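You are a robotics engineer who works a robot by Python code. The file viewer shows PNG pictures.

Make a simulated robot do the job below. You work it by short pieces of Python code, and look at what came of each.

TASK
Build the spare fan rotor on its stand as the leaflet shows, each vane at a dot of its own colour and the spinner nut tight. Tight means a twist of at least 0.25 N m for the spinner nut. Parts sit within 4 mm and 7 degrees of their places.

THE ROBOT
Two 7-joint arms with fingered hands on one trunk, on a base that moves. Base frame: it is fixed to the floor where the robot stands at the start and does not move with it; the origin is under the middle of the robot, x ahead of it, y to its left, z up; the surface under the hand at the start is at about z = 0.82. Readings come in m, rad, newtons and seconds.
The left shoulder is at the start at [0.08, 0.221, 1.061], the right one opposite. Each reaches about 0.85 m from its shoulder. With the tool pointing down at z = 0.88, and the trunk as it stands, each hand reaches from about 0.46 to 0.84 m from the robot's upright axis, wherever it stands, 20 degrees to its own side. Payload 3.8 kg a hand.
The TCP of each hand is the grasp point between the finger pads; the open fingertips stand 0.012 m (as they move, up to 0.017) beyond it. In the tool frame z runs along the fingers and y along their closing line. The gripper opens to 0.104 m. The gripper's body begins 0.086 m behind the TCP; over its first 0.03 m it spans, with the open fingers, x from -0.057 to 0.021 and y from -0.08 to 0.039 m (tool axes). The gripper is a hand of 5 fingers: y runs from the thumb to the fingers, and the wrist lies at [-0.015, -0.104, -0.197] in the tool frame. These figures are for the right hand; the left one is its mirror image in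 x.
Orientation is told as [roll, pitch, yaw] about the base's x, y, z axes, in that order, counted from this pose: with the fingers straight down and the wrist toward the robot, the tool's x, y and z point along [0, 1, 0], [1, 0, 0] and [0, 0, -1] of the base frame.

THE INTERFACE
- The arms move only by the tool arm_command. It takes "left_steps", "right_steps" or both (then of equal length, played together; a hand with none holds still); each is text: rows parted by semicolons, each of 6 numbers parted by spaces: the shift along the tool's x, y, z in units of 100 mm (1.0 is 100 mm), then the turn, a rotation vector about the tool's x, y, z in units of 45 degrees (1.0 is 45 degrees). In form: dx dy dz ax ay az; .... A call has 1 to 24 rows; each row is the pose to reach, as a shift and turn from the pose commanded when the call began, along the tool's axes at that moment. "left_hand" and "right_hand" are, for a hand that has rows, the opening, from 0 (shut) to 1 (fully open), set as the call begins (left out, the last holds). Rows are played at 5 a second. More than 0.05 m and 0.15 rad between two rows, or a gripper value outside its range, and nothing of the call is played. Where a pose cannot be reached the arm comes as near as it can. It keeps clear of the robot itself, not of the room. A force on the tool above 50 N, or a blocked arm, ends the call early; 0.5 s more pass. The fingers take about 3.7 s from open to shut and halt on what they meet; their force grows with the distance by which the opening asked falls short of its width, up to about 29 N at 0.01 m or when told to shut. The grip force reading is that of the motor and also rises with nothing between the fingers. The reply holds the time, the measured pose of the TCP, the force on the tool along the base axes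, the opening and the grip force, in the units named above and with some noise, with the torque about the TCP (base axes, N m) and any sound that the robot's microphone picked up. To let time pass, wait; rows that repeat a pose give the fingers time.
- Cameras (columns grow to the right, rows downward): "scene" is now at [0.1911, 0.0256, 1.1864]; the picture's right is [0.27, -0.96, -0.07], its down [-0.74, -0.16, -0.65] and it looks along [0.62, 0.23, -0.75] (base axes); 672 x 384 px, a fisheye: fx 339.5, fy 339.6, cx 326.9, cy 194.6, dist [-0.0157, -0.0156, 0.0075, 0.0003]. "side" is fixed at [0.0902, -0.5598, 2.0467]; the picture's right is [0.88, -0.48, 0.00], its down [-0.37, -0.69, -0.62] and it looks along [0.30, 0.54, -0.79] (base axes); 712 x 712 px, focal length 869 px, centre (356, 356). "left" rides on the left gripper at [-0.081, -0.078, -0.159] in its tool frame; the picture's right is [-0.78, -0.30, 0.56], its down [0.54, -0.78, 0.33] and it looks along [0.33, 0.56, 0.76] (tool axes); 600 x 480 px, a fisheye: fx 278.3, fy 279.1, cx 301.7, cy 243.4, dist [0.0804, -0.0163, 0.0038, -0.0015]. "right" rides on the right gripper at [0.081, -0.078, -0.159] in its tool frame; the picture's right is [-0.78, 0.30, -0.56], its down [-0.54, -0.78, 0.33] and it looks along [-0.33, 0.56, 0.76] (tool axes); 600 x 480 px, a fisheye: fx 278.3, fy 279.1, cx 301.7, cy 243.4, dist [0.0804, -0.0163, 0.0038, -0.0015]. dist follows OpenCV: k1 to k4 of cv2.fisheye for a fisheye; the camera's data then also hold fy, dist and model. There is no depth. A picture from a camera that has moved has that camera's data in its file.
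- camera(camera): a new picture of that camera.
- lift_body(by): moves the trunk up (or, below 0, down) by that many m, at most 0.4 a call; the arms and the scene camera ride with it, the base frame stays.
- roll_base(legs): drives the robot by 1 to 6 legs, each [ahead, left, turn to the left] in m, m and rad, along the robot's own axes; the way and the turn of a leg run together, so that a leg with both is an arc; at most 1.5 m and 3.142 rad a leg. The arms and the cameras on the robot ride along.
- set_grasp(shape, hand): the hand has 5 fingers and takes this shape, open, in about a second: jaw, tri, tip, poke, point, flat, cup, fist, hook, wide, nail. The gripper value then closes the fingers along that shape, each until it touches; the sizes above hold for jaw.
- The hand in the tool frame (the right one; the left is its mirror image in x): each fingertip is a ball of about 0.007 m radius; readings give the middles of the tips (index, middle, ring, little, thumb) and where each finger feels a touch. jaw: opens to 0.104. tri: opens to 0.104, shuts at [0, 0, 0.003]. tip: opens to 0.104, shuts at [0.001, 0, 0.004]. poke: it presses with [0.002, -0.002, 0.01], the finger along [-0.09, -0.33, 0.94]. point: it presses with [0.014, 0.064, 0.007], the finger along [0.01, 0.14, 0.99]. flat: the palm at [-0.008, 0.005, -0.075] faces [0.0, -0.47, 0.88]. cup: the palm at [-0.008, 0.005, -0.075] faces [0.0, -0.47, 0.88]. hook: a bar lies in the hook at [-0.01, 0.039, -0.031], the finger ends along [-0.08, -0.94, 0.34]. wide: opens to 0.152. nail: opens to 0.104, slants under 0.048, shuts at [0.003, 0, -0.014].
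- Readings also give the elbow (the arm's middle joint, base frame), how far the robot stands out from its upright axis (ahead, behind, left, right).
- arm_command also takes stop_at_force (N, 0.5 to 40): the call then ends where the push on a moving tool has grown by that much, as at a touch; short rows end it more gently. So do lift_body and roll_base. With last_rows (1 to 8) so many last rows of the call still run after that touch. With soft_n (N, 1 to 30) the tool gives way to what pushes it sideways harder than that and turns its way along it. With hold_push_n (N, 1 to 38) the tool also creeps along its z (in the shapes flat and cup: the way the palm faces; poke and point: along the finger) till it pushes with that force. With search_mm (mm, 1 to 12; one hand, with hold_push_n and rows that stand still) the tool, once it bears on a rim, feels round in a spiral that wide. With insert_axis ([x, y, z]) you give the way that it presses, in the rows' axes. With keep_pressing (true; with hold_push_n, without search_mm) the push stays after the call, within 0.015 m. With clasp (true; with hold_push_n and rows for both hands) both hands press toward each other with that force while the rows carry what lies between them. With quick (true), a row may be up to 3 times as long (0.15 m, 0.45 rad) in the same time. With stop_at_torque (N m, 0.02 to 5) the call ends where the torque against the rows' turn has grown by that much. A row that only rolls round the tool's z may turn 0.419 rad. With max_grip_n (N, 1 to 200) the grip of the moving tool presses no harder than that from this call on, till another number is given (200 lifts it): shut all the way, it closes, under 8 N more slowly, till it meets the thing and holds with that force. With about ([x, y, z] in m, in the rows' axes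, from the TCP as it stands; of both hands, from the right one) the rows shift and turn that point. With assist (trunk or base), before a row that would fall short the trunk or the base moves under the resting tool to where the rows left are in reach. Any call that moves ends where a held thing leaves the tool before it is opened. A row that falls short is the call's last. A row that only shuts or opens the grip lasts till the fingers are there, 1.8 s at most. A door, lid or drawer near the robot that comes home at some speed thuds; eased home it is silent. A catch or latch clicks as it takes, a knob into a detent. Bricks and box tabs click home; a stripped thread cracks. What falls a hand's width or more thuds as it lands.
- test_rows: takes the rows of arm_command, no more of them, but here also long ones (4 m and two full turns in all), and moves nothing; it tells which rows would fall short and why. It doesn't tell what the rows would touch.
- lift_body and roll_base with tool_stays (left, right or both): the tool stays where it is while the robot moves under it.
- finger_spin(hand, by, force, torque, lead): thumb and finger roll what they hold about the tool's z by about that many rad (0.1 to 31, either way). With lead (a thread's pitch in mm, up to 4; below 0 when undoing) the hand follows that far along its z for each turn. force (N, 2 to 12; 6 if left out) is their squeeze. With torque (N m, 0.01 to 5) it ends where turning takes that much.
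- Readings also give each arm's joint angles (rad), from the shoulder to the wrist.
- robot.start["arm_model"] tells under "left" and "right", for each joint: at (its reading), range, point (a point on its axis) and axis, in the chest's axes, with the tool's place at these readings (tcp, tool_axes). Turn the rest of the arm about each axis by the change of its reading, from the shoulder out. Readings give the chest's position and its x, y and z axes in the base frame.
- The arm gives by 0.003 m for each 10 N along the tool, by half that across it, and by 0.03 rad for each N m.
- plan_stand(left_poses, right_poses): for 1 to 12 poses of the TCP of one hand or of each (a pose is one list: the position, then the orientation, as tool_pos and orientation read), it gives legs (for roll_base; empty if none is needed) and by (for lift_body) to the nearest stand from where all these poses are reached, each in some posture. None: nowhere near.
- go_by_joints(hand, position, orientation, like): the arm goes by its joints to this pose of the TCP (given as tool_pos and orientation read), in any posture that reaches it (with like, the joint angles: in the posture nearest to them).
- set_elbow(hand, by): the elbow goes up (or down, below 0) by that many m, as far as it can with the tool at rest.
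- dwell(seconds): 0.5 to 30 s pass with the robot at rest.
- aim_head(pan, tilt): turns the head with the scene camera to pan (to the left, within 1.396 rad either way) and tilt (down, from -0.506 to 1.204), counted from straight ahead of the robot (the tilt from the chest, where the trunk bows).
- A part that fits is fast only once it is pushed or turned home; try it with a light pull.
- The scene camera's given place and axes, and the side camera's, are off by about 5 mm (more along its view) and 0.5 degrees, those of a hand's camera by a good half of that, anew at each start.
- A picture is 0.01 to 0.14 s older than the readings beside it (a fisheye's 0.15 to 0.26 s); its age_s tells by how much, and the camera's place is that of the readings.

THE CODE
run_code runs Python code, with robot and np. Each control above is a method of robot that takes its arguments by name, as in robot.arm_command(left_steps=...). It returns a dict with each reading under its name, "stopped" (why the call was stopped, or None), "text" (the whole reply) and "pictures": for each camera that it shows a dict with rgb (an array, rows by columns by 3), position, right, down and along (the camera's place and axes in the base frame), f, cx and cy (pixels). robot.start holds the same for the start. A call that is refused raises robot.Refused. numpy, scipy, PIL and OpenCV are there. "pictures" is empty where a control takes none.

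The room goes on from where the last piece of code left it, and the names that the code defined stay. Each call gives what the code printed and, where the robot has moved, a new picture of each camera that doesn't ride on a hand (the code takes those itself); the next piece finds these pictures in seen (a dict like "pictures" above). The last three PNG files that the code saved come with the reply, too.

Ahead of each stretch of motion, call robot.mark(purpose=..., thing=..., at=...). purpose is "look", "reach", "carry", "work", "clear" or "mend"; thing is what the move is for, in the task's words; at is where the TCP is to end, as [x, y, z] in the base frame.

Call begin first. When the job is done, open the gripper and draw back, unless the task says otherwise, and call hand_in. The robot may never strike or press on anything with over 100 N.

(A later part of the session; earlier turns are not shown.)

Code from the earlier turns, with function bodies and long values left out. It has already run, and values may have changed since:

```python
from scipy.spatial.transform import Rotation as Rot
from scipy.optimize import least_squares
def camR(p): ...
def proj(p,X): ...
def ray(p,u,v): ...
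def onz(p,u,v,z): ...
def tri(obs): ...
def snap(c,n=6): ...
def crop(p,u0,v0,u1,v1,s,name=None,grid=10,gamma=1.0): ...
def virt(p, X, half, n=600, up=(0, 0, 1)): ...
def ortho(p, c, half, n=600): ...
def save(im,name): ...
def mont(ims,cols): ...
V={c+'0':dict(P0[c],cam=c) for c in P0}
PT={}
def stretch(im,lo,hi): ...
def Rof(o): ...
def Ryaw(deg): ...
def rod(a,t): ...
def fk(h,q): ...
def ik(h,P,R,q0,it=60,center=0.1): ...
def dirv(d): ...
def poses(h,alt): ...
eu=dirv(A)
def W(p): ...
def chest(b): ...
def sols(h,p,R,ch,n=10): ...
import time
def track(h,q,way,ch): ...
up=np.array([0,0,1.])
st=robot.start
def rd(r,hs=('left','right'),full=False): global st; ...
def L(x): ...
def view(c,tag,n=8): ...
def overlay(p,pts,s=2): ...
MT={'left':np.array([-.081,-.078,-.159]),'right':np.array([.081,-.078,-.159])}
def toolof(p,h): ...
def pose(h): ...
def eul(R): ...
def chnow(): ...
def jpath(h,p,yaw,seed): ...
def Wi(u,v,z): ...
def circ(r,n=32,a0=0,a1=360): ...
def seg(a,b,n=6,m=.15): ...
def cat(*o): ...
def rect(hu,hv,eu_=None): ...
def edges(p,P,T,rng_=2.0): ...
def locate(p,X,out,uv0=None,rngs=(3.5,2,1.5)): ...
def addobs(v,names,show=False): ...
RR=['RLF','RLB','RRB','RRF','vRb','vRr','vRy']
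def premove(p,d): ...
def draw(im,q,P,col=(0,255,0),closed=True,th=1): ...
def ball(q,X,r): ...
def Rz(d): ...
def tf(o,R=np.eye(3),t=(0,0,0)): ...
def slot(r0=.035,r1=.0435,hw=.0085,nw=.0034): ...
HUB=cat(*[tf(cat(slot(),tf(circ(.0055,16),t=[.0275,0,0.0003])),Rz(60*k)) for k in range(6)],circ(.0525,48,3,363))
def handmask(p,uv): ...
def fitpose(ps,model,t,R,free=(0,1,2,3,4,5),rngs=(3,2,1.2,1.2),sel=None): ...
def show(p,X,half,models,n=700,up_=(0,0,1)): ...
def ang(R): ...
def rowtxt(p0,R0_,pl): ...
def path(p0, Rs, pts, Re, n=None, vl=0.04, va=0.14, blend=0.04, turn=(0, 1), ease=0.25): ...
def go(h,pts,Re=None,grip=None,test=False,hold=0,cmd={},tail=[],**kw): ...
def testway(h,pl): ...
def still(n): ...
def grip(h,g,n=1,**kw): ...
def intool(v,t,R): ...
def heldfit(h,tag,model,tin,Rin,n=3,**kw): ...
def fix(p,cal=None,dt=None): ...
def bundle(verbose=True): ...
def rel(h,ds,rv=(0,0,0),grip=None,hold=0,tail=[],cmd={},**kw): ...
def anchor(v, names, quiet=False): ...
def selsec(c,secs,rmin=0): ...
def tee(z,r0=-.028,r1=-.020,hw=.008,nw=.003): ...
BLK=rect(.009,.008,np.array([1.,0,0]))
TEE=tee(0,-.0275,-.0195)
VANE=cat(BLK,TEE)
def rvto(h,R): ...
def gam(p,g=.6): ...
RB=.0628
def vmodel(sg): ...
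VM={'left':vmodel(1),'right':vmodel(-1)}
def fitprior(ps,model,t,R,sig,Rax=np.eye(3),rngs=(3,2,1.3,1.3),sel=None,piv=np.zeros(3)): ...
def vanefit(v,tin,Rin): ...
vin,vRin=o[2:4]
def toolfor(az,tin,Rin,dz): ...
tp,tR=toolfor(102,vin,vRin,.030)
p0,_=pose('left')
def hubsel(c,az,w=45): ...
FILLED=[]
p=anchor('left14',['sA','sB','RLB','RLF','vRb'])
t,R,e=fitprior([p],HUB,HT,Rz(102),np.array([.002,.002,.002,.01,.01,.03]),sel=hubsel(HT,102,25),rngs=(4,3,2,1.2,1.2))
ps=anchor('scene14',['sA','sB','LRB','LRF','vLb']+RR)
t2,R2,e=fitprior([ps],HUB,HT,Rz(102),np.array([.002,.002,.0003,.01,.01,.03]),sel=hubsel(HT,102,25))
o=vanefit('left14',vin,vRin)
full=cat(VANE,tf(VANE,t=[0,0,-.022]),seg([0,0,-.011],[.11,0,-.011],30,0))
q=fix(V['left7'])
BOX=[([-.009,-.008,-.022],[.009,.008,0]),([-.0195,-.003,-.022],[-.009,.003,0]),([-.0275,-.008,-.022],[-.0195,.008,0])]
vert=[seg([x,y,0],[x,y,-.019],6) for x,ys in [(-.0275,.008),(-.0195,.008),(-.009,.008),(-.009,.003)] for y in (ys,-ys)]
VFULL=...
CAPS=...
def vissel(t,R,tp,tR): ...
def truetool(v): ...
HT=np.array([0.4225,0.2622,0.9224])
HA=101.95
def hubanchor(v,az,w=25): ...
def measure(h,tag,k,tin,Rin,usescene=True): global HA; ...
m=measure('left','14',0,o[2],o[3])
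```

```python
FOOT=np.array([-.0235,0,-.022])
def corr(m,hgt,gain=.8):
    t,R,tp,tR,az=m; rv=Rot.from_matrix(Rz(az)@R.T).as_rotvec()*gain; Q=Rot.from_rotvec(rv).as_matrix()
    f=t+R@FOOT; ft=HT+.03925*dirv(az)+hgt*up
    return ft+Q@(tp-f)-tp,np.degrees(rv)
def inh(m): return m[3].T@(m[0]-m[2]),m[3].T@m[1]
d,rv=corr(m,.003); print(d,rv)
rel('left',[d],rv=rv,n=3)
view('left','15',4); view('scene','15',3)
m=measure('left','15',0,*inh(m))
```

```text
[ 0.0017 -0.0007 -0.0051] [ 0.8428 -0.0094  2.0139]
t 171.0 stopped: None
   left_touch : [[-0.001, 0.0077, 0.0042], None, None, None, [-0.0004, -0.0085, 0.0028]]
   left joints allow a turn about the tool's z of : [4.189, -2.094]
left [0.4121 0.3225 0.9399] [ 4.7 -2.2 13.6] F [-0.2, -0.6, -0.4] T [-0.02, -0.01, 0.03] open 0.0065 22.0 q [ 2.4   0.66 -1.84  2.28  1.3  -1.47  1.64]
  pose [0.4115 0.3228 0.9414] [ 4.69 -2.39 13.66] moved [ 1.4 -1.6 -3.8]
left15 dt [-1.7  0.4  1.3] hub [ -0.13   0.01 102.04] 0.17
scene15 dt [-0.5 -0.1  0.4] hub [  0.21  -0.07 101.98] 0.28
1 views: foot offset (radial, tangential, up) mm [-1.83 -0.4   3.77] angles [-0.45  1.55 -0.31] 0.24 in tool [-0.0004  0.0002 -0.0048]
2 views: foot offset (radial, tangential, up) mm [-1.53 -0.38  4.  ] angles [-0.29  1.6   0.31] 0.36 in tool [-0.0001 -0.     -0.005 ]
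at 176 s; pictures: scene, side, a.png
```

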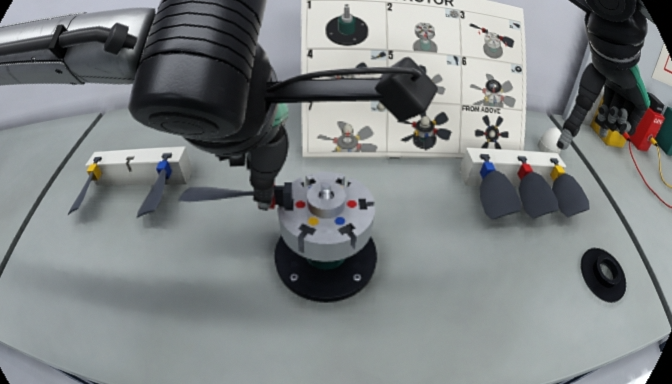

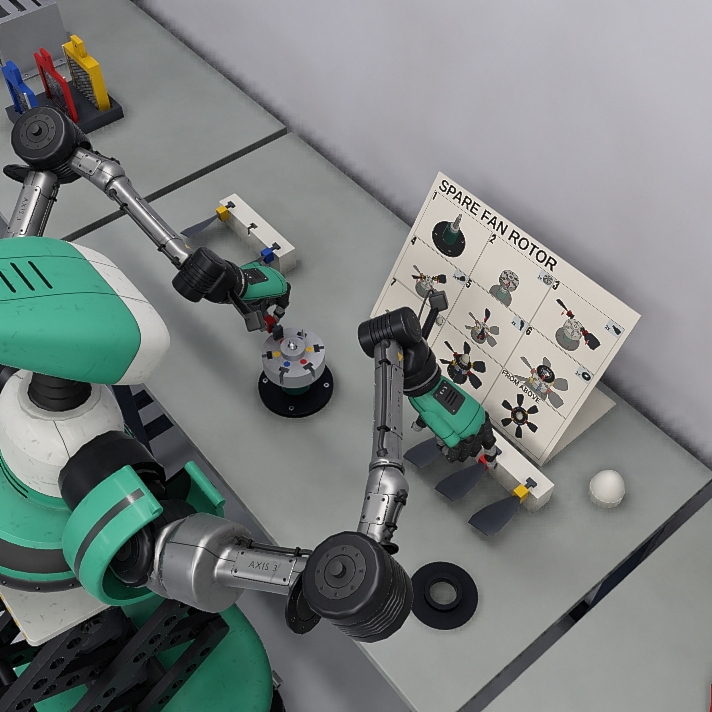

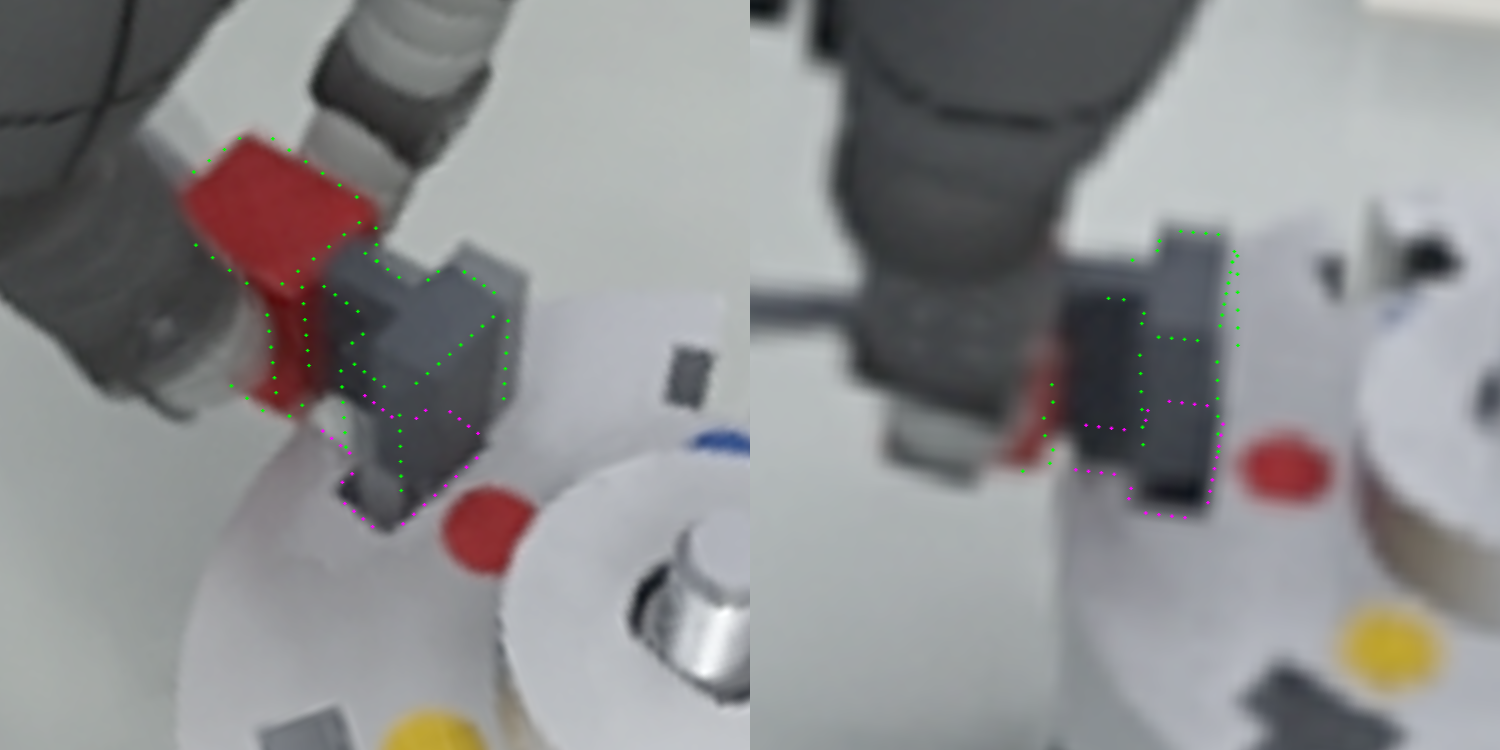

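```python
fr=[]
for i in range(6):
    q=dict(robot.camera(camera='left')['pictures']['left'],cam='left',dt=V['left15']['dt']); fr.append(q); time.sleep(.3)
save(mont([show(gam(fix(q)),HT+.055*dirv(102)+.018*up,.035,[tf(VANE,m[1],m[0])],480) for q in fr],3),'b.png')
view('left','16',2); view('scene','16',2)
m2=measure('left','16',0,*inh(m))
```

```text
left16 dt [-1.7  0.4  1.3] hub [ -0.13   0.01 102.02] 0.17
scene16 dt [-0.5 -0.1  0.3] hub [  0.19  -0.08 101.99] 0.28
1 views: foot offset (radial, tangential, up) mm [-1.    0.49  3.86] angles [ 0.18  1.35 -0.42] 0.18 in tool [ 0.0004 -0.0004 -0.0049]
2 views: foot offset (radial, tangential, up) mm [-0.82  0.51  3.64] angles [ 0.48  1.15 -0.46] 0.2 in tool [ 0.0005 -0.0002 -0.0048]
at 185 s; pictures: b.png, a.png
```

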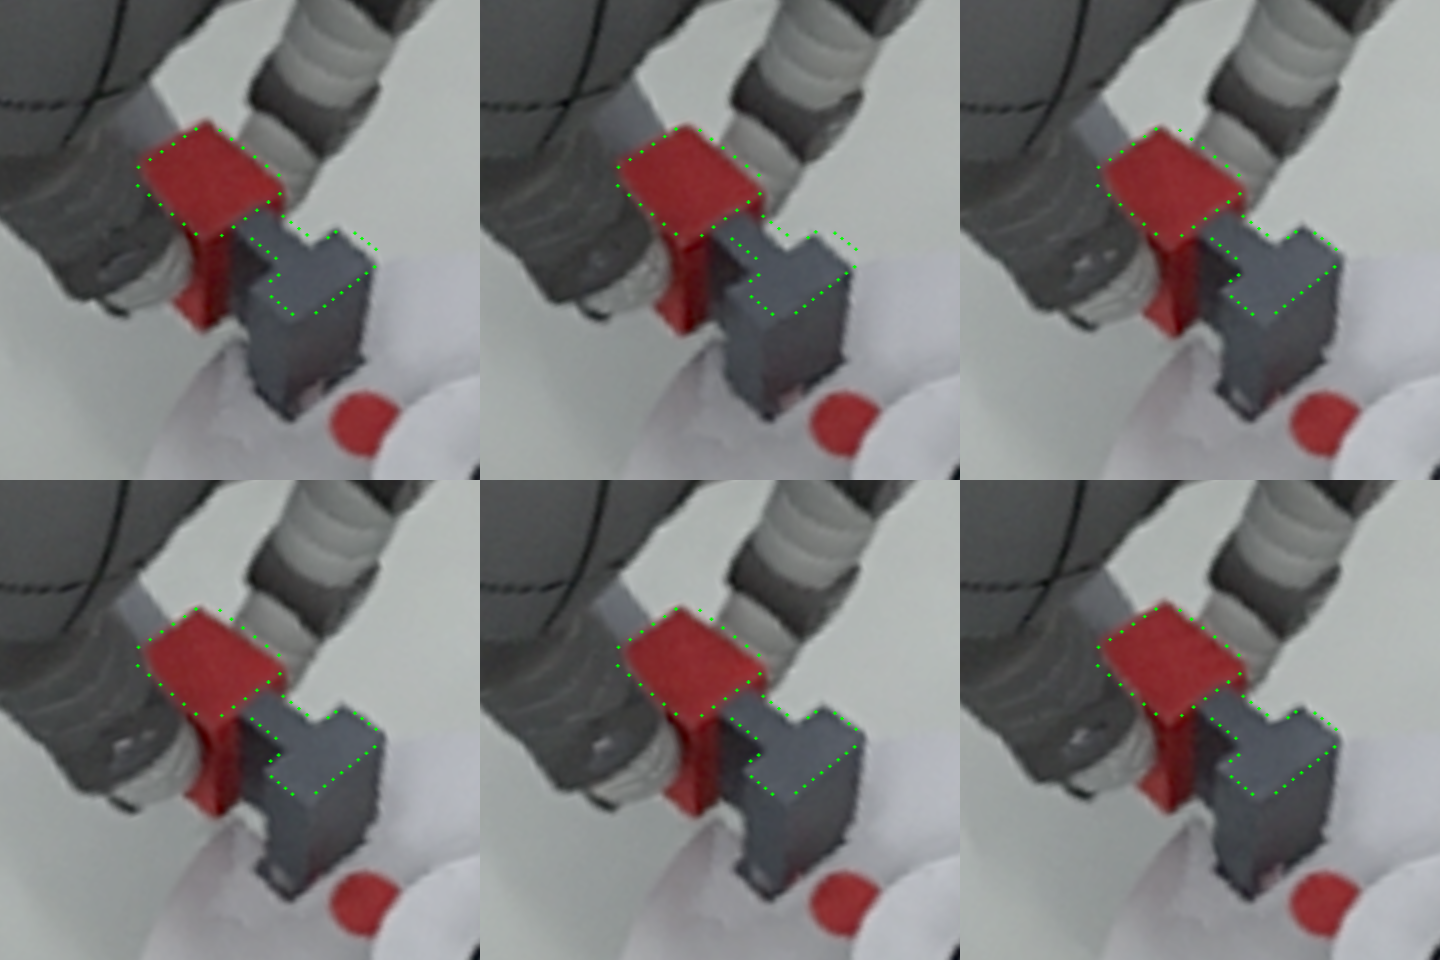

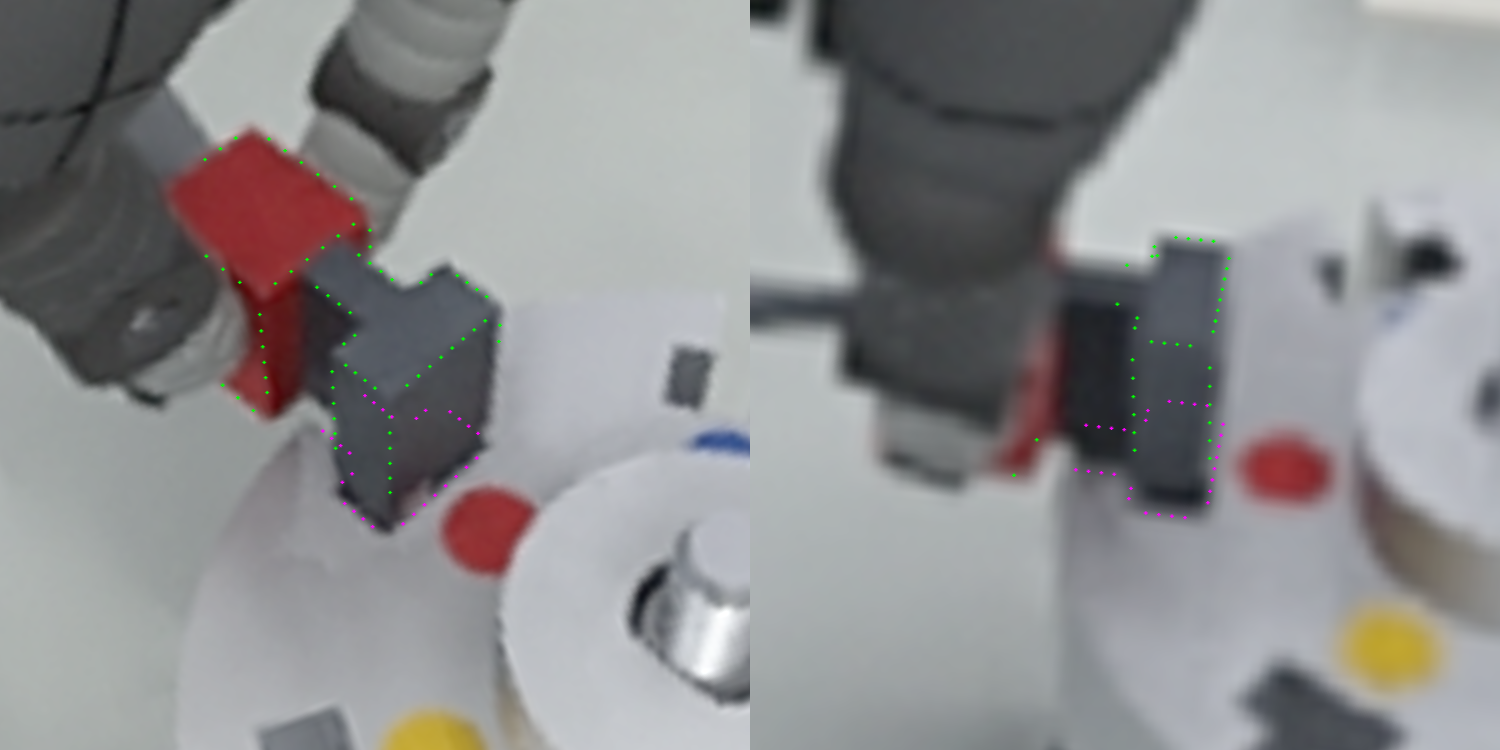

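```python
d,rv=corr(m2,.002); d+=.0002*dirv(102)+.0002*dirv(192); print(d,rv)
rel('left',[d,d-.028*up],rv=rv,n=14,blend=.0005,turn=(0,.07),ease=.2,cmd=dict(stop_at_force=4,max_grip_n=14))
view('left','17',1); view('scene','17',1)
m=measure('left','17',0,*inh(m2))
```

```text
[-0.0001  0.0007 -0.0013] [ 0.9826 -0.1898  0.3702]
t 189.3 stopped: stopped in row 6 (left hand): the force on the tool changed by as much as was asked; the commanded pose now lies on the row's line, as far along as the tool got
   left_touch : [[-0.0099, 0.0047, 0.0038], None, None, None, [0.0011, -0.007, 0.0014]]
   left joints allow a turn about the tool's z of : [4.189, -2.094]
   stopped in row 6 (left hand) : the force on the tool changed by as much as was asked; the commanded pose now lies on the row's line, as far along as the tool got
left [0.4119 0.3229 0.937 ] [ 5.8 -2.9 13.9] F [0.4, -0.6, 1.6] T [-0.03, 0.02, -0.05] open 0.0078 14.1 q [ 2.41  0.64 -1.86  2.28  1.29 -1.48  1.66]
  pose [0.411  0.3224 0.9376] [ 5.83 -2.71 13.95] moved [-0.6 -0.4 -3.8]
left17 dt [-1.9  0.4  2.2] hub [ -0.07  -0.   100.56] 0.18
scene17 dt [-0.6  0.4  0.4] hub [  0.2   -0.12 100.52] 0.3
1 views: foot offset (radial, tangential, up) mm [0.71 2.72 0.6 ] angles [-1.59 -0.4   0.1 ] 0.29 in tool [ 0.0006 -0.0009 -0.005 ]
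2 views: foot offset (radial, tangential, up) mm [-1.17  2.01  2.27] angles [1.35 2.29 5.28] 0.37 in tool [-0.0002 -0.0013 -0.0056]
at 191 s; pictures: scene, side, a.png
```

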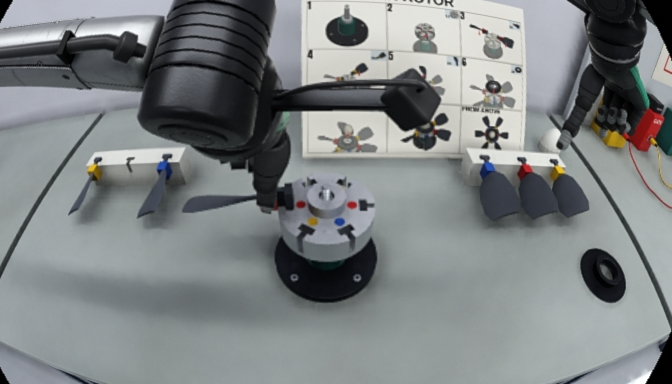

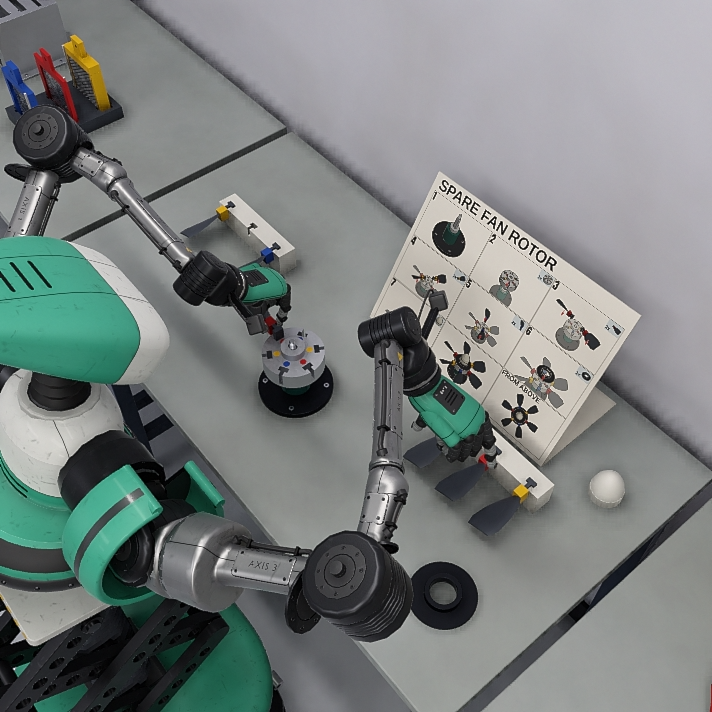

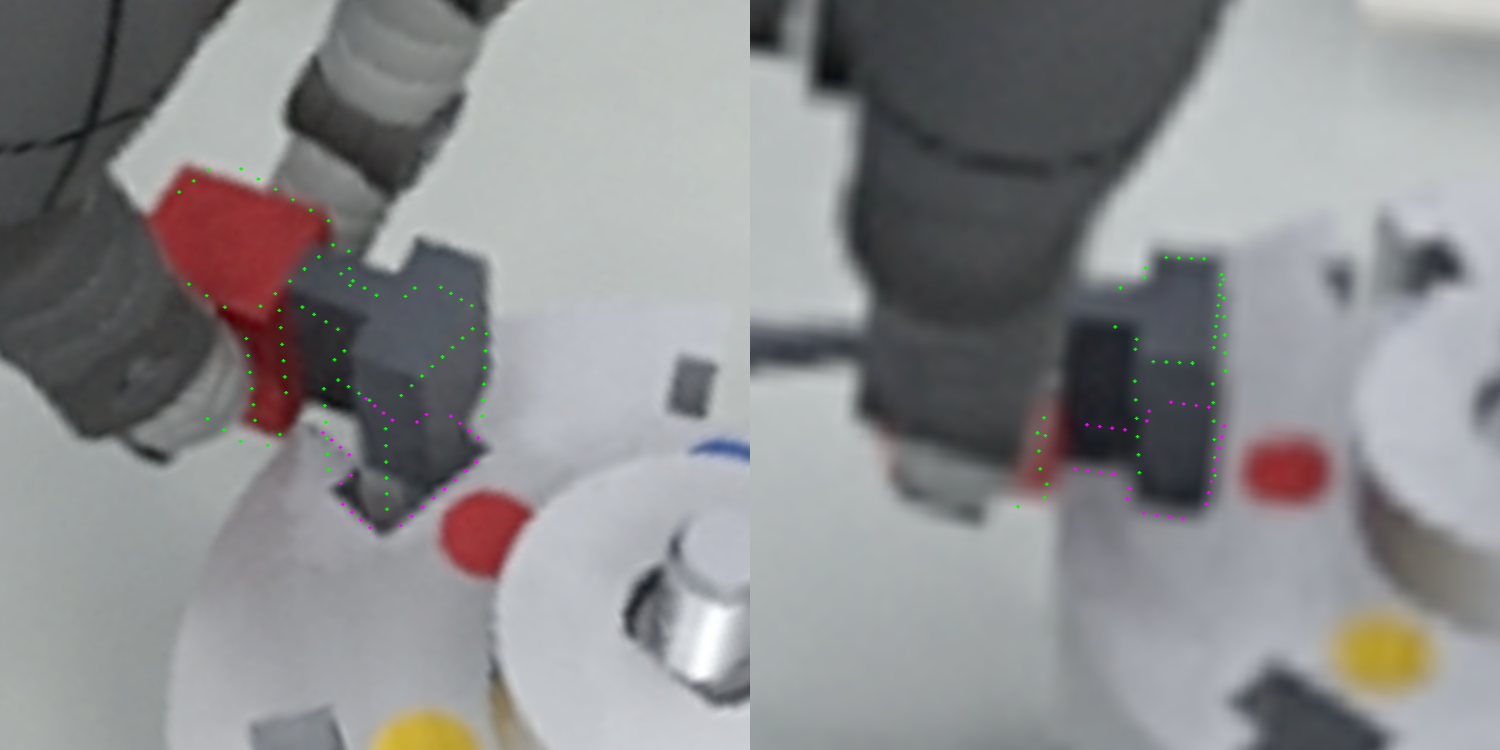

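```python
print(st['left_fingertips'])
view('left','18',1); view('scene','18',1); view('side','18',1)
p,HA=hubanchor('left18',101); ps,_=hubanchor('scene18',101)
tp,tR=truetool('left18')
c=HT+.055*dirv(102)+.014*up
qa=virt(gam(p),c,.04,800); qb=virt(gam(ps),c,.04,800); qc=virt(gam(ps),c+.04*dirv(102),.09,800); qd=virt(gam(p),c+.03*dirv(102),.09,800)
for q in (qa,qb):
    for j in (0,4): draw(q['rgb'],q,ball(q,tp+tR@np.array(st['left_fingertips'][j]),.007))
save(mont([q['rgb'] for q in (qa,qb,qc,qd)],2),'a.png')
```

```text
[[-0.0129, 0.0081, 0.0039], [0.0098, -0.0015, -0.0583], [0.0257, -0.0048, -0.0651], [0.0375, -0.006, -0.0706], [0.0041, -0.0108, 0.0009]]
left18 dt [-1.7  0.4  2.3] hub [ -0.11   0.   101.4 ] 0.17
scene18 dt [-0.3 -0.   0.3] hub [  0.2    0.   101.41] 0.28
at 194 s; pictures: a.png
```

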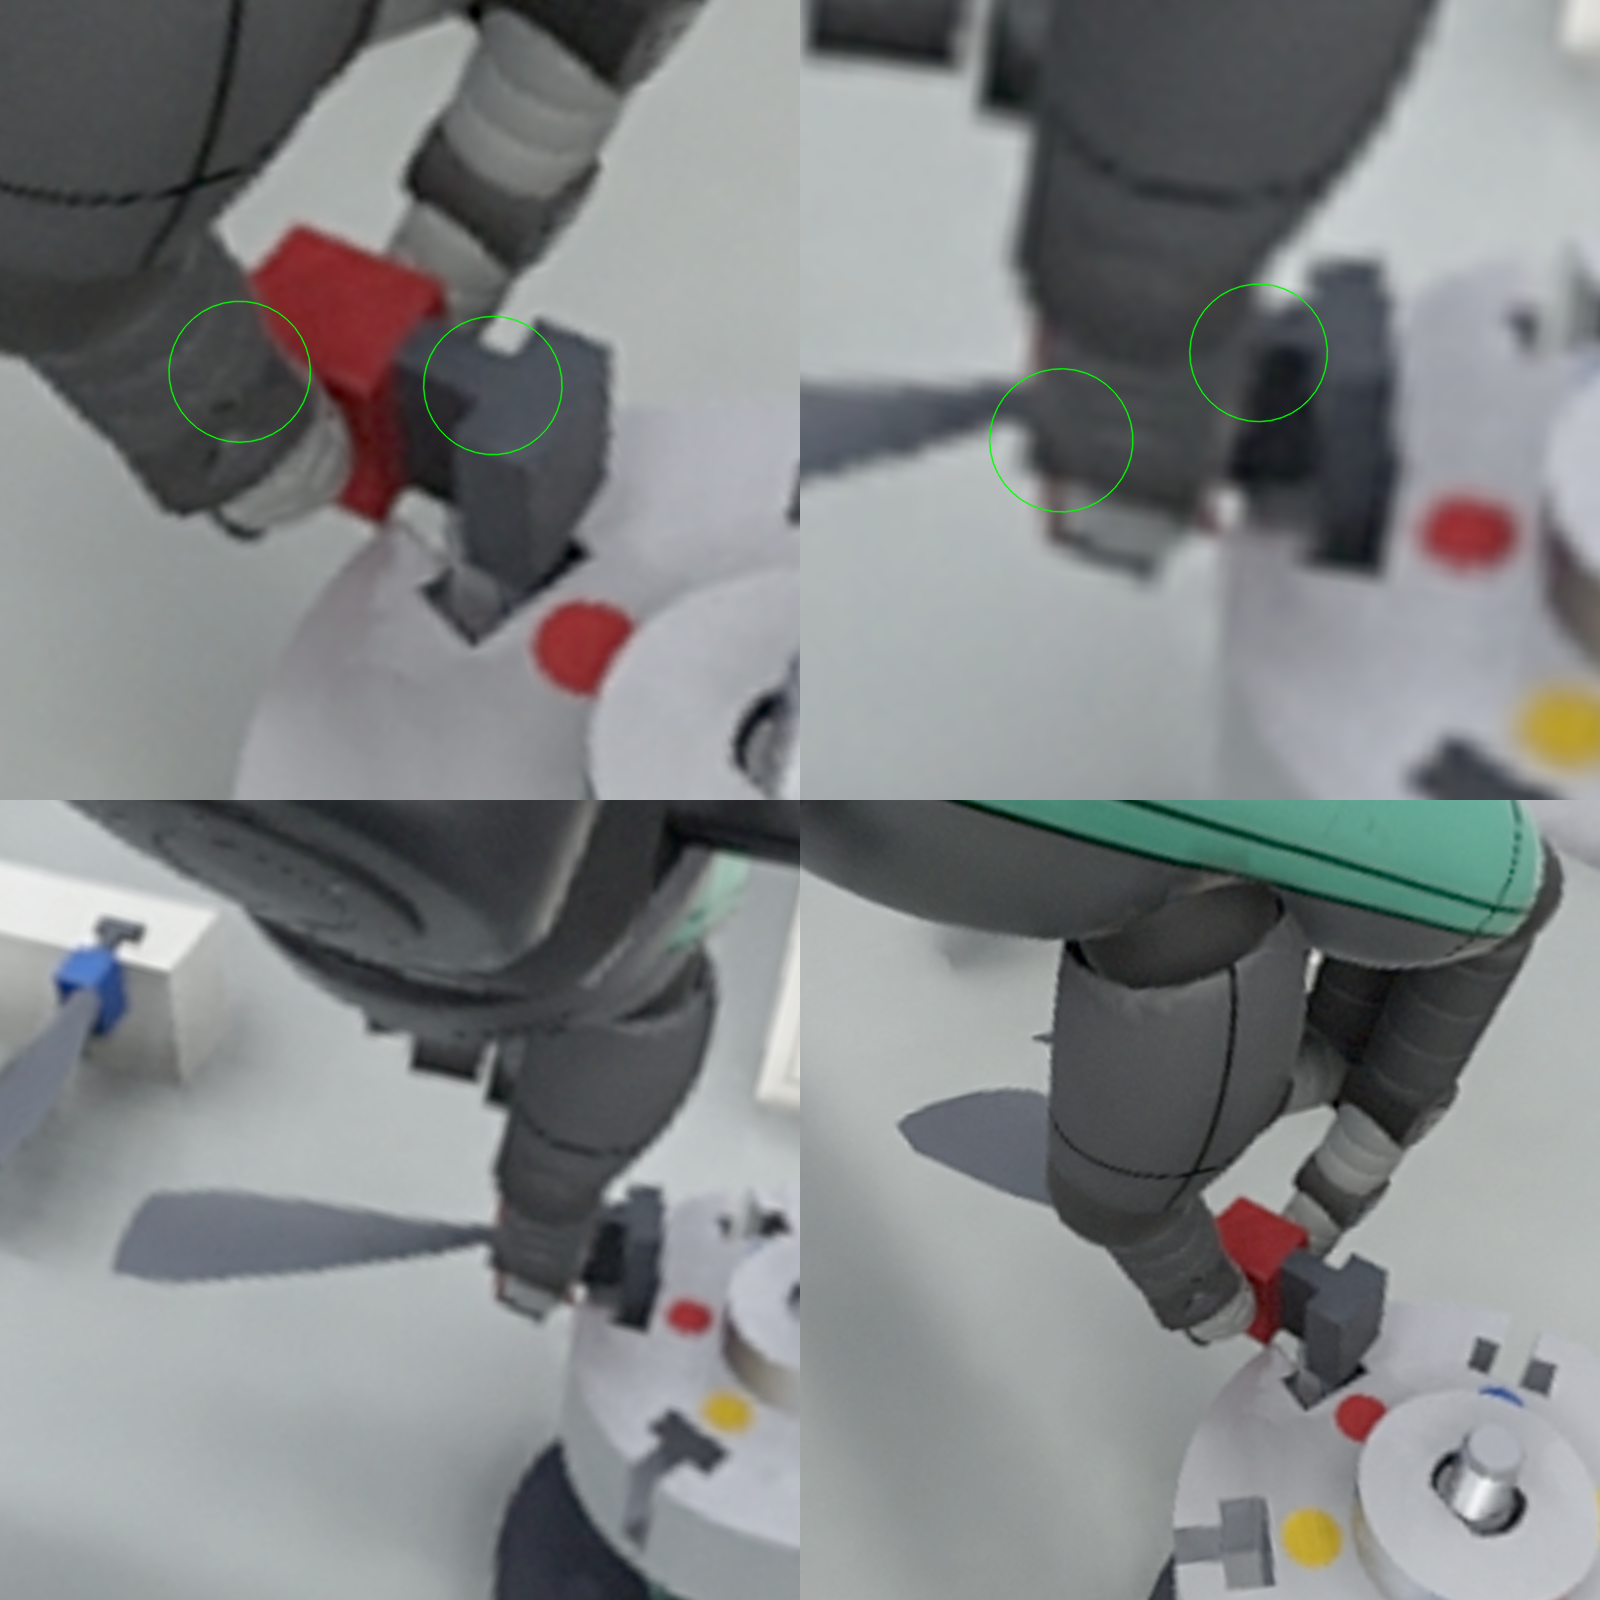

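```python
robot.mark(purpose='mend',thing='red vane',at=L(tp+.003*up))
rel('left',[.003*up],n=2,hold=3,cmd=dict(max_grip_n=7))
print(st['left_fingertips'])
fr=[dict(robot.camera(camera='left')['pictures']['left'],cam='left',dt=V['left18']['dt']) for i in range(3)]
save(mont([show(gam(fix(q)),HT+.065*dirv(102)+.018*up,.06,[],480) for q in fr],3),'b.png')
```

```text
t 196.7 stopped: None
   left_mean force : [0.09, 0.12, -0.02]
   left_touch : [[-0.0017, 0.0054, 0.0053], None, None, None, [-0.0015, -0.0096, 0.0028]]
   right_mean force : [0.19, -0.22, -0.08]
   left joints allow a turn about the tool's z of : [4.189, -2.094]
left [0.4114 0.3228 0.9401] [ 5.8 -2.9 13.8] F [0.3, 0.1, -0.8] T [-0.03, 0.02, 0.01] open 0.0095 6.9 q [ 2.41  0.65 -1.85  2.28  1.3  -1.48  1.65]
  pose [0.4115 0.3234 0.9412] [ 5.63 -2.71 14.08] moved [0.4 1.3 3.2]
[[-0.0013, 0.0107, 0.0052], [0.0077, -0.0025, -0.058], [0.0257, -0.0048, -0.0651], [0.0375, -0.006, -0.0706], [-0.0024, -0.0153, 0.0031]]
at 199 s; pictures: scene, side, b.png
```

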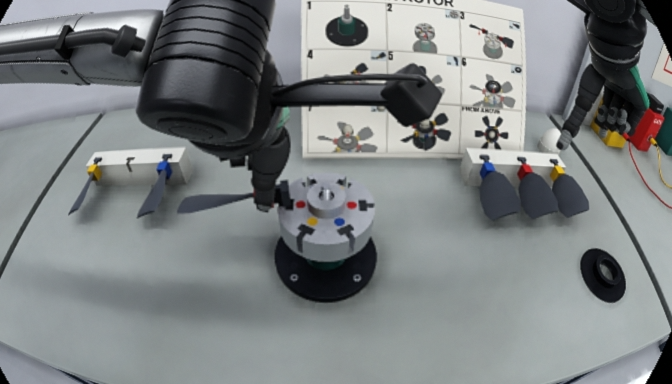

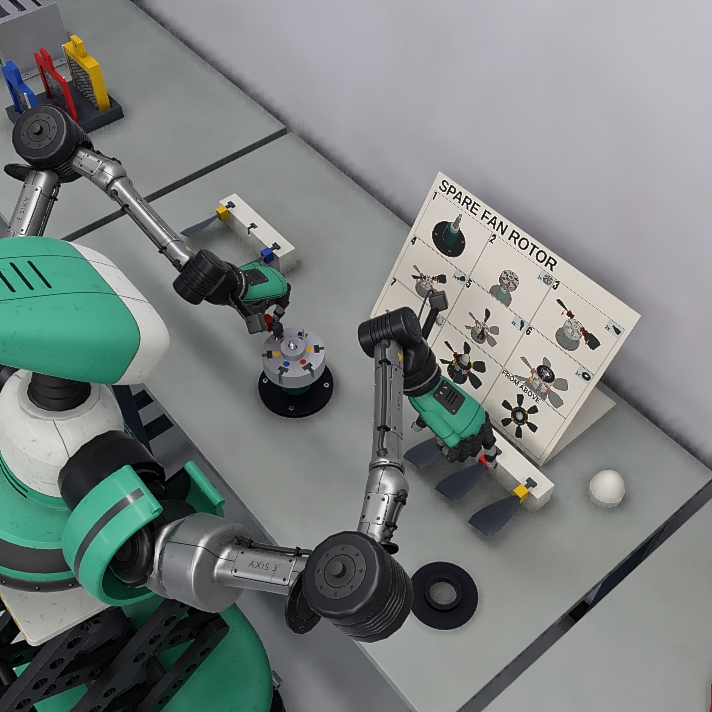

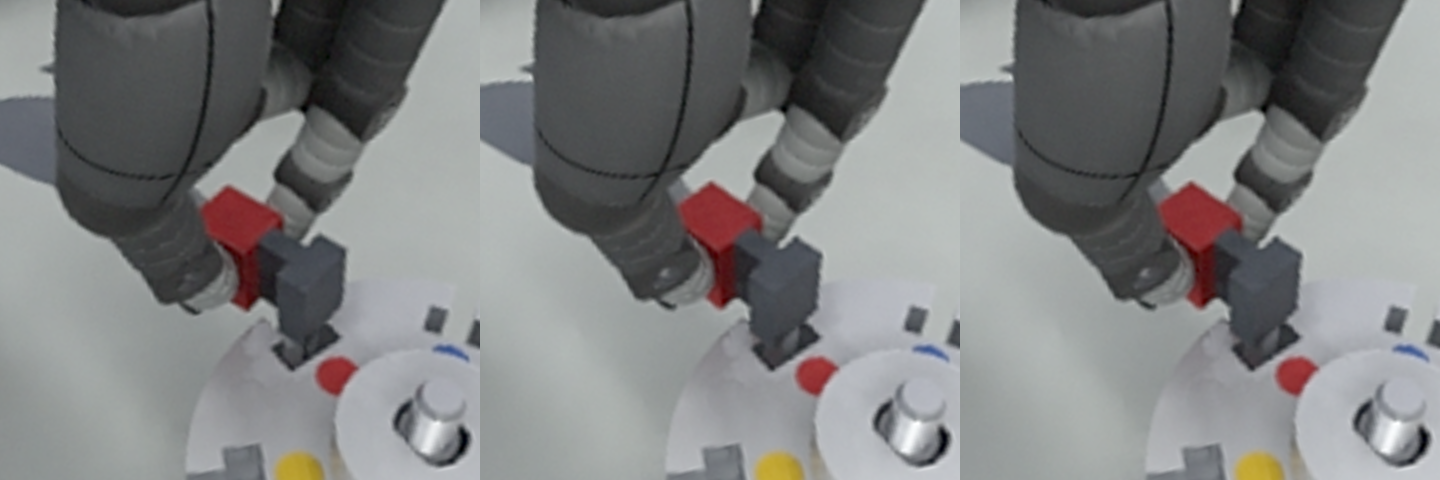

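```python
def score(p,model,t,R,sel):
    P,T=tf(model,R,t); m=sel(p,P); E,n,g,ok=edges(p,P[m],T[m],1.3); d=np.abs(((proj(p,P[m])-E)*n).sum(1)); return np.mean(np.minimum(g/8,1)*ok*np.exp(-(d/.6)**2))
def vsearch(views,tp,tR,tin,Rin,pitches=(0,),yaws=(0,)):
    best=None; piv=np.array([0,0,-.009])
    for a in pitches:
        for b in yaws:
            R0_=tR@Rin; c=tp+tR@tin+R0_@piv; R1=R0_@Rot.from_euler('yz',[a,b],degrees=True).as_matrix(); t1=c-R1@piv
            sel=vissel(t1,R1,tp,tR); ms={id(p):sel(p,tf(VFULL,R1,t1)[0]) for p in views}
            t,R,e=fitprior(views,VFULL,t1,R1,np.array([.002,.002,.0008,.06,.08,.06]),tR,piv=piv,sel=lambda p,P:ms[id(p)],rngs=(4,3,2,1.3,1.3))
            sc=np.mean([score(p,VFULL,t,R,sel) for p in views])
            if best is None or sc>best[0]: best=(sc,t,R,e)
    return best
tin,Rin=inh(m2)
for i,q in enumerate(fr):
    V['leftx']=q; p,HA=hubanchor('leftx',101); tp,tR=truetool('leftx')
    sc,t,R,e=vsearch([gam(p)],tp,tR,tin+[-.001,-.001,0],Rin,(8,14,20),(-5,0,5))
    print(round(sc,2),(Rz(HA).T@(t+R@FOOT-HT)-[.03925,0,0])*1000,ang(Rz(HA).T@R),tR.T@(t-tp))
view('left','19',1); view('scene','19',1)
m=measure('left','19',0,tR.T@(t-tp),tR.T@R)
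```

```text
leftx dt [-1.6  0.2  1.9] hub [ -0.01   0.02 100.3 ] 0.14
0.75 [ 2.1085 -3.0866  4.8577] [-1.    4.05 12.23] [ 0.0036 -0.0007 -0.0042]
leftx dt [-1.5  0.2  1.8] hub [ -0.01   0.02 100.29] 0.17
0.72 [ 2.1357 -0.8351  5.4091] [-0.69  4.33  6.8 ] [ 0.0042 -0.0005 -0.0046]
leftx dt [-1.5  0.2  1.8] hub [ -0.01   0.02 100.29] 0.17
0.77 [ 2.1357 -0.6556  5.377 ] [-0.11  4.19  6.83] [ 0.0042 -0.0005 -0.0047]
left19 dt [-1.5  0.2  1.8] hub [ -0.     0.02 100.3 ] 0.16
scene19 dt [-0.6 -0.   0.4] hub [  0.22  -0.1  100.18] 0.3
1 views: foot offset (radial, tangential, up) mm [ 2.61 -1.13  4.93] angles [-0.7   3.48  7.34] 0.22 in tool [ 0.0043 -0.0004 -0.0045]
2 views: foot offset (radial, tangential, up) mm [ 2.55 -1.1   5.06] angles [-0.76  3.09  7.73] 0.3 in tool [ 0.0041 -0.0006 -0.0048]
at 202 s; pictures: a.png
```

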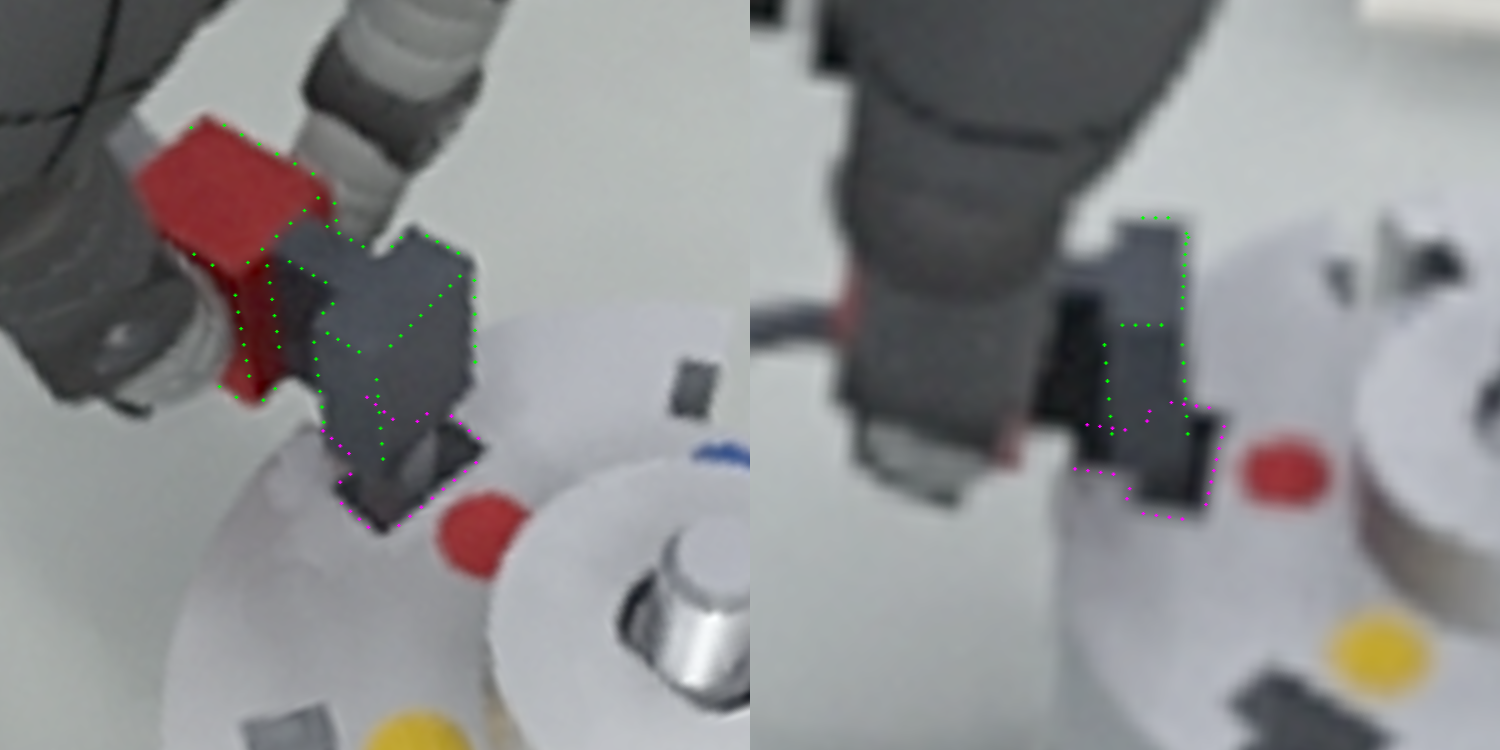

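```python
def series(h,k,m,n=4):
    frs=[dict(robot.camera(camera=h)['pictures'][h],cam=h) for i in range(n)]; tin,Rin=inh(m); az=m[4]; out=[]
    V['x']=frs[0]; hubanchor('x',az); dt=V['x']['dt']
    for q in frs:
        V['x']=dict(q,dt=dt); tp,tR=truetool('x'); sc,t,R,e=vsearch([gam(fix(V['x']))],tp,tR,tin,Rin,(0,),(-4,0,4))
        print(round(sc,2),((Rz(az).T@(t+R@FOOT-HT)-[.03925,0,0])*1000).round(1),ang(Rz(az).T@R),tR.T@(t-tp)); out.append((t,R))
    return np.mean([o[0] for o in out],0),Rot.from_matrix([o[1] for o in out]).mean().as_matrix(),tp,tR,az
m3=series('left',0,m,6)
```

```text
x dt [-1.5  0.2  1.9] hub [  0.01   0.04 100.31] 0.13
0.6 [ 2.7 -1.2  4.8] [-0.8   3.42  7.11] [ 0.0044 -0.0003 -0.0044]
0.59 [ 2.7 -1.2  4.9] [-0.88  3.41  7.28] [ 0.0044 -0.0004 -0.0044]
0.6 [ 2.7 -1.2  4.8] [-0.82  3.36  7.22] [ 0.0044 -0.0003 -0.0043]
0.65 [ 2.9 -1.4  4.5] [-0.9   3.09  7.55] [ 0.0044 -0.0003 -0.0043]
0.62 [ 2.8 -1.2  4.6] [-0.8   3.28  7.38] [ 0.0044 -0.0004 -0.0043]
0.62 [ 2.8 -1.1  4.8] [-0.85  3.06  7.52] [ 0.0043 -0.0005 -0.0045]
at 206 s; pictures: none, as the robot has not moved
```

```python
d,rv=corr(m3,.0025,.95); print(d,rv)
rel('left',[d],rv=rv,n=4)
view('left','20',1); view('scene','20',1)
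m=measure('left','20',0,*inh(m3))
m3=series('left',0,m,3)
```

```text
[ 0.0021 -0.0031 -0.0011] [ 2.824   1.5259 -6.9976]
t 210.3 stopped: None
   left_touch : [[-0.0022, 0.0062, 0.0051], None, None, None, [-0.0005, -0.0093, 0.0028]]
   left joints allow a turn about the tool's z of : [4.014, -2.269]
left [0.4132 0.3206 0.94  ] [ 8.9 -2.   7. ] F [0.3, 0.2, -0.7] T [-0.02, -0.01, -0.04] open 0.0076 7.2 q [ 2.4   0.64 -1.85  2.27  1.29 -1.44  1.52]
  pose [0.4128 0.3205 0.9402] [ 8.85 -2.04  7.15] moved [ 1.4 -2.8 -0.9]
left20 dt [-1.4 -0.1  1.7] hub [ -0.08  -0.05 100.18] 0.17
scene20 dt [-0.6 -0.1  0.4] hub [  0.2  -0.1 100.2] 0.29
1 views: foot offset (radial, tangential, up) mm [-0.26  0.82  2.32] angles [0.92 0.18 0.68] 0.23 in tool [ 0.004  -0.0002 -0.0042]
2 views: foot offset (radial, tangential, up) mm [-0.29  1.07  2.39] angles [ 1.08 -0.19  0.58] 0.29 in tool [ 0.0039 -0.0003 -0.0045]
x dt [-1.4 -0.1  1.7] hub [ -0.06  -0.06 100.2 ] 0.17
0.72 [-0.3  0.8  2.3] [1.03 0.17 0.81] [ 0.004  -0.0002 -0.0042]
0.7 [-0.3  1.1  2.4] [1.51 0.17 0.43] [ 0.004  -0.0002 -0.0043]
0.72 [-0.4  1.   2.5] [1.13 0.25 0.54] [ 0.0039 -0.0002 -0.0043]
at 215 s; pictures: scene, side, a.png
```

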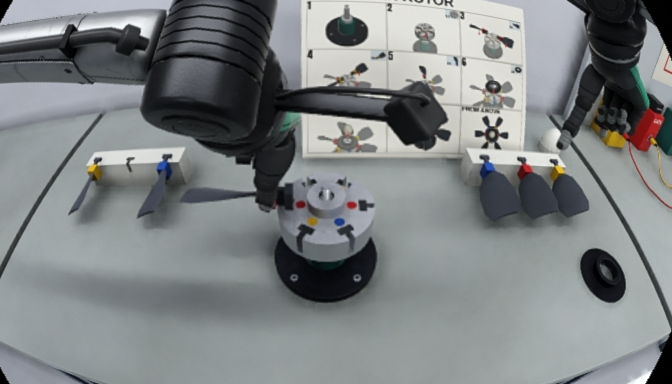

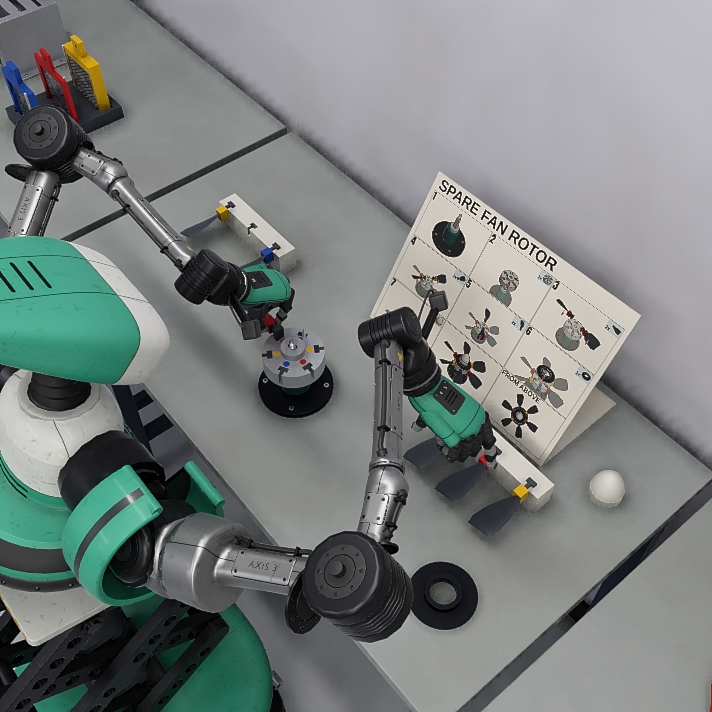

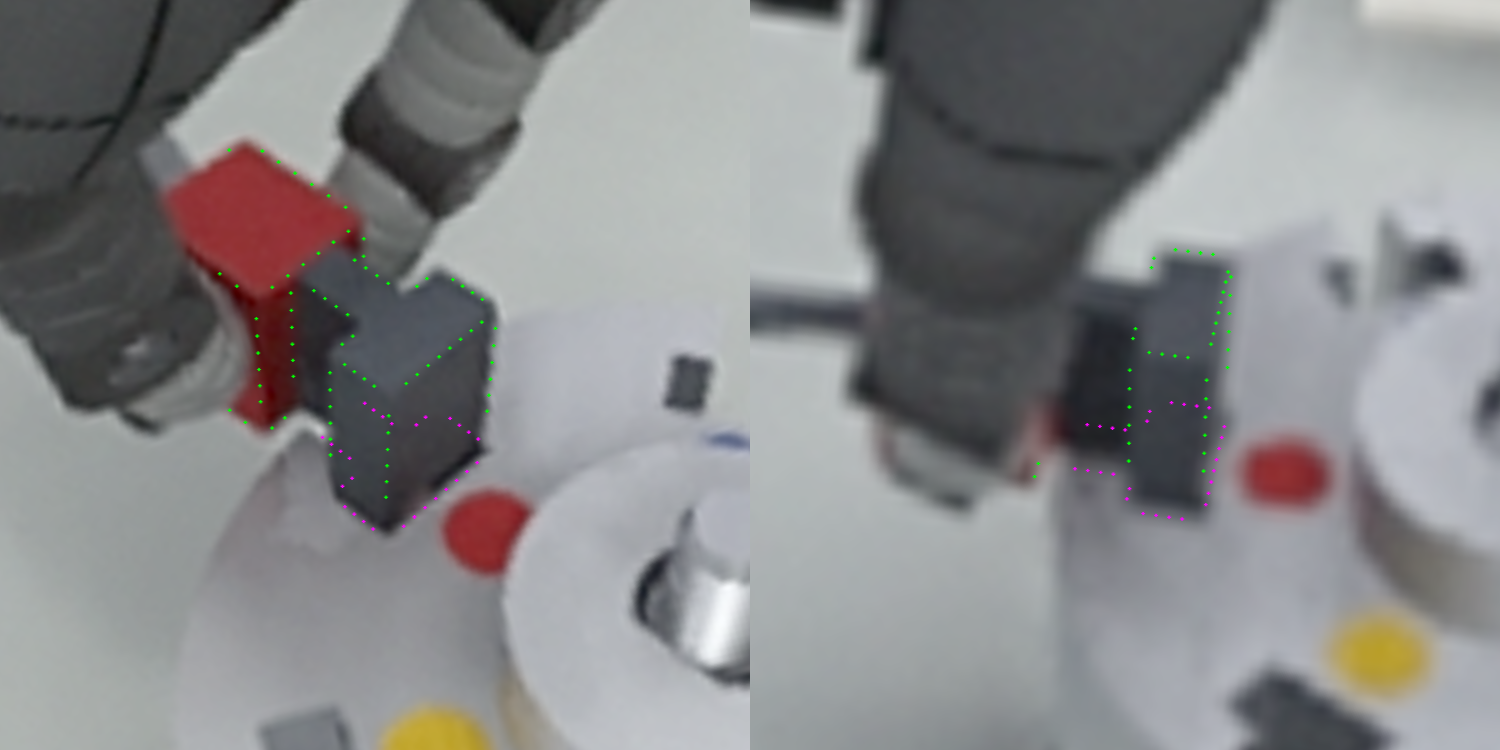

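```python
robot.mark(purpose='carry',thing='red vane',at=L(HT+.0628*dirv(100.3)-.005*up))
d,rv=corr(m3,.0015,.6); print(d,rv)
rel('left',[d,d-.008*up],rv=rv,n=8,blend=.0003,turn=(0,.12),ease=.15,cmd=dict(stop_at_force=1.8))
print(st['left_fingertips'])
view('left','21',1); view('scene','21',1)
m=measure('left','21',0,*inh(m3))
```

```text
[ 0.0008  0.0004 -0.0008] [ 0.2484 -0.7    -0.3544]
t 218.4 stopped: stopped in row 7 (left hand): the force on the tool changed by as much as was asked; the commanded pose now lies on the row's line, as far along as the tool got
   left_touch : [[-0.0014, 0.0061, 0.0048], None, None, None, [-0.0001, -0.0106, 0.0027]]
   left joints allow a turn about the tool's z of : [4.014, -2.269]
   stopped in row 7 (left hand) : the force on the tool changed by as much as was asked; the commanded pose now lies on the row's line, as far along as the tool got
left [0.4134 0.3206 0.936 ] [ 8.8 -2.6  6.5] F [-0.6, 0.1, -0.1] T [0.0, 0.01, -0.04] open 0.0085 6.9 q [ 2.4   0.65 -1.86  2.27  1.26 -1.44  1.52]
  pose [0.4144 0.3207 0.9372] [ 8.84 -2.53  6.57] moved [ 1.5  0.2 -3. ]
[[-0.0013, 0.0107, 0.0052], [0.0077, -0.0025, -0.058], [0.0257, -0.0048, -0.0651], [0.0375, -0.006, -0.0706], [-0.0011, -0.0152, 0.0024]]
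left21 dt [-1.5  0.4  1.4] hub [ -0.02  -0.08 100.13] 0.17
scene21 dt [-0.5 -0.1  0.3] hub [  0.19  -0.12 100.24] 0.29
1 views: foot offset (radial, tangential, up) mm [-0.05 -0.84  0.08] angles [-0.1   2.77  0.86] 0.24 in tool [ 0.0047 -0.0005 -0.0041]
2 views: foot offset (radial, tangential, up) mm [-0.29 -0.48  0.41] angles [0.18 2.77 0.8 ] 0.22 in tool [ 0.0045 -0.0007 -0.0045]
at 220 s; pictures: scene, side, a.png
```

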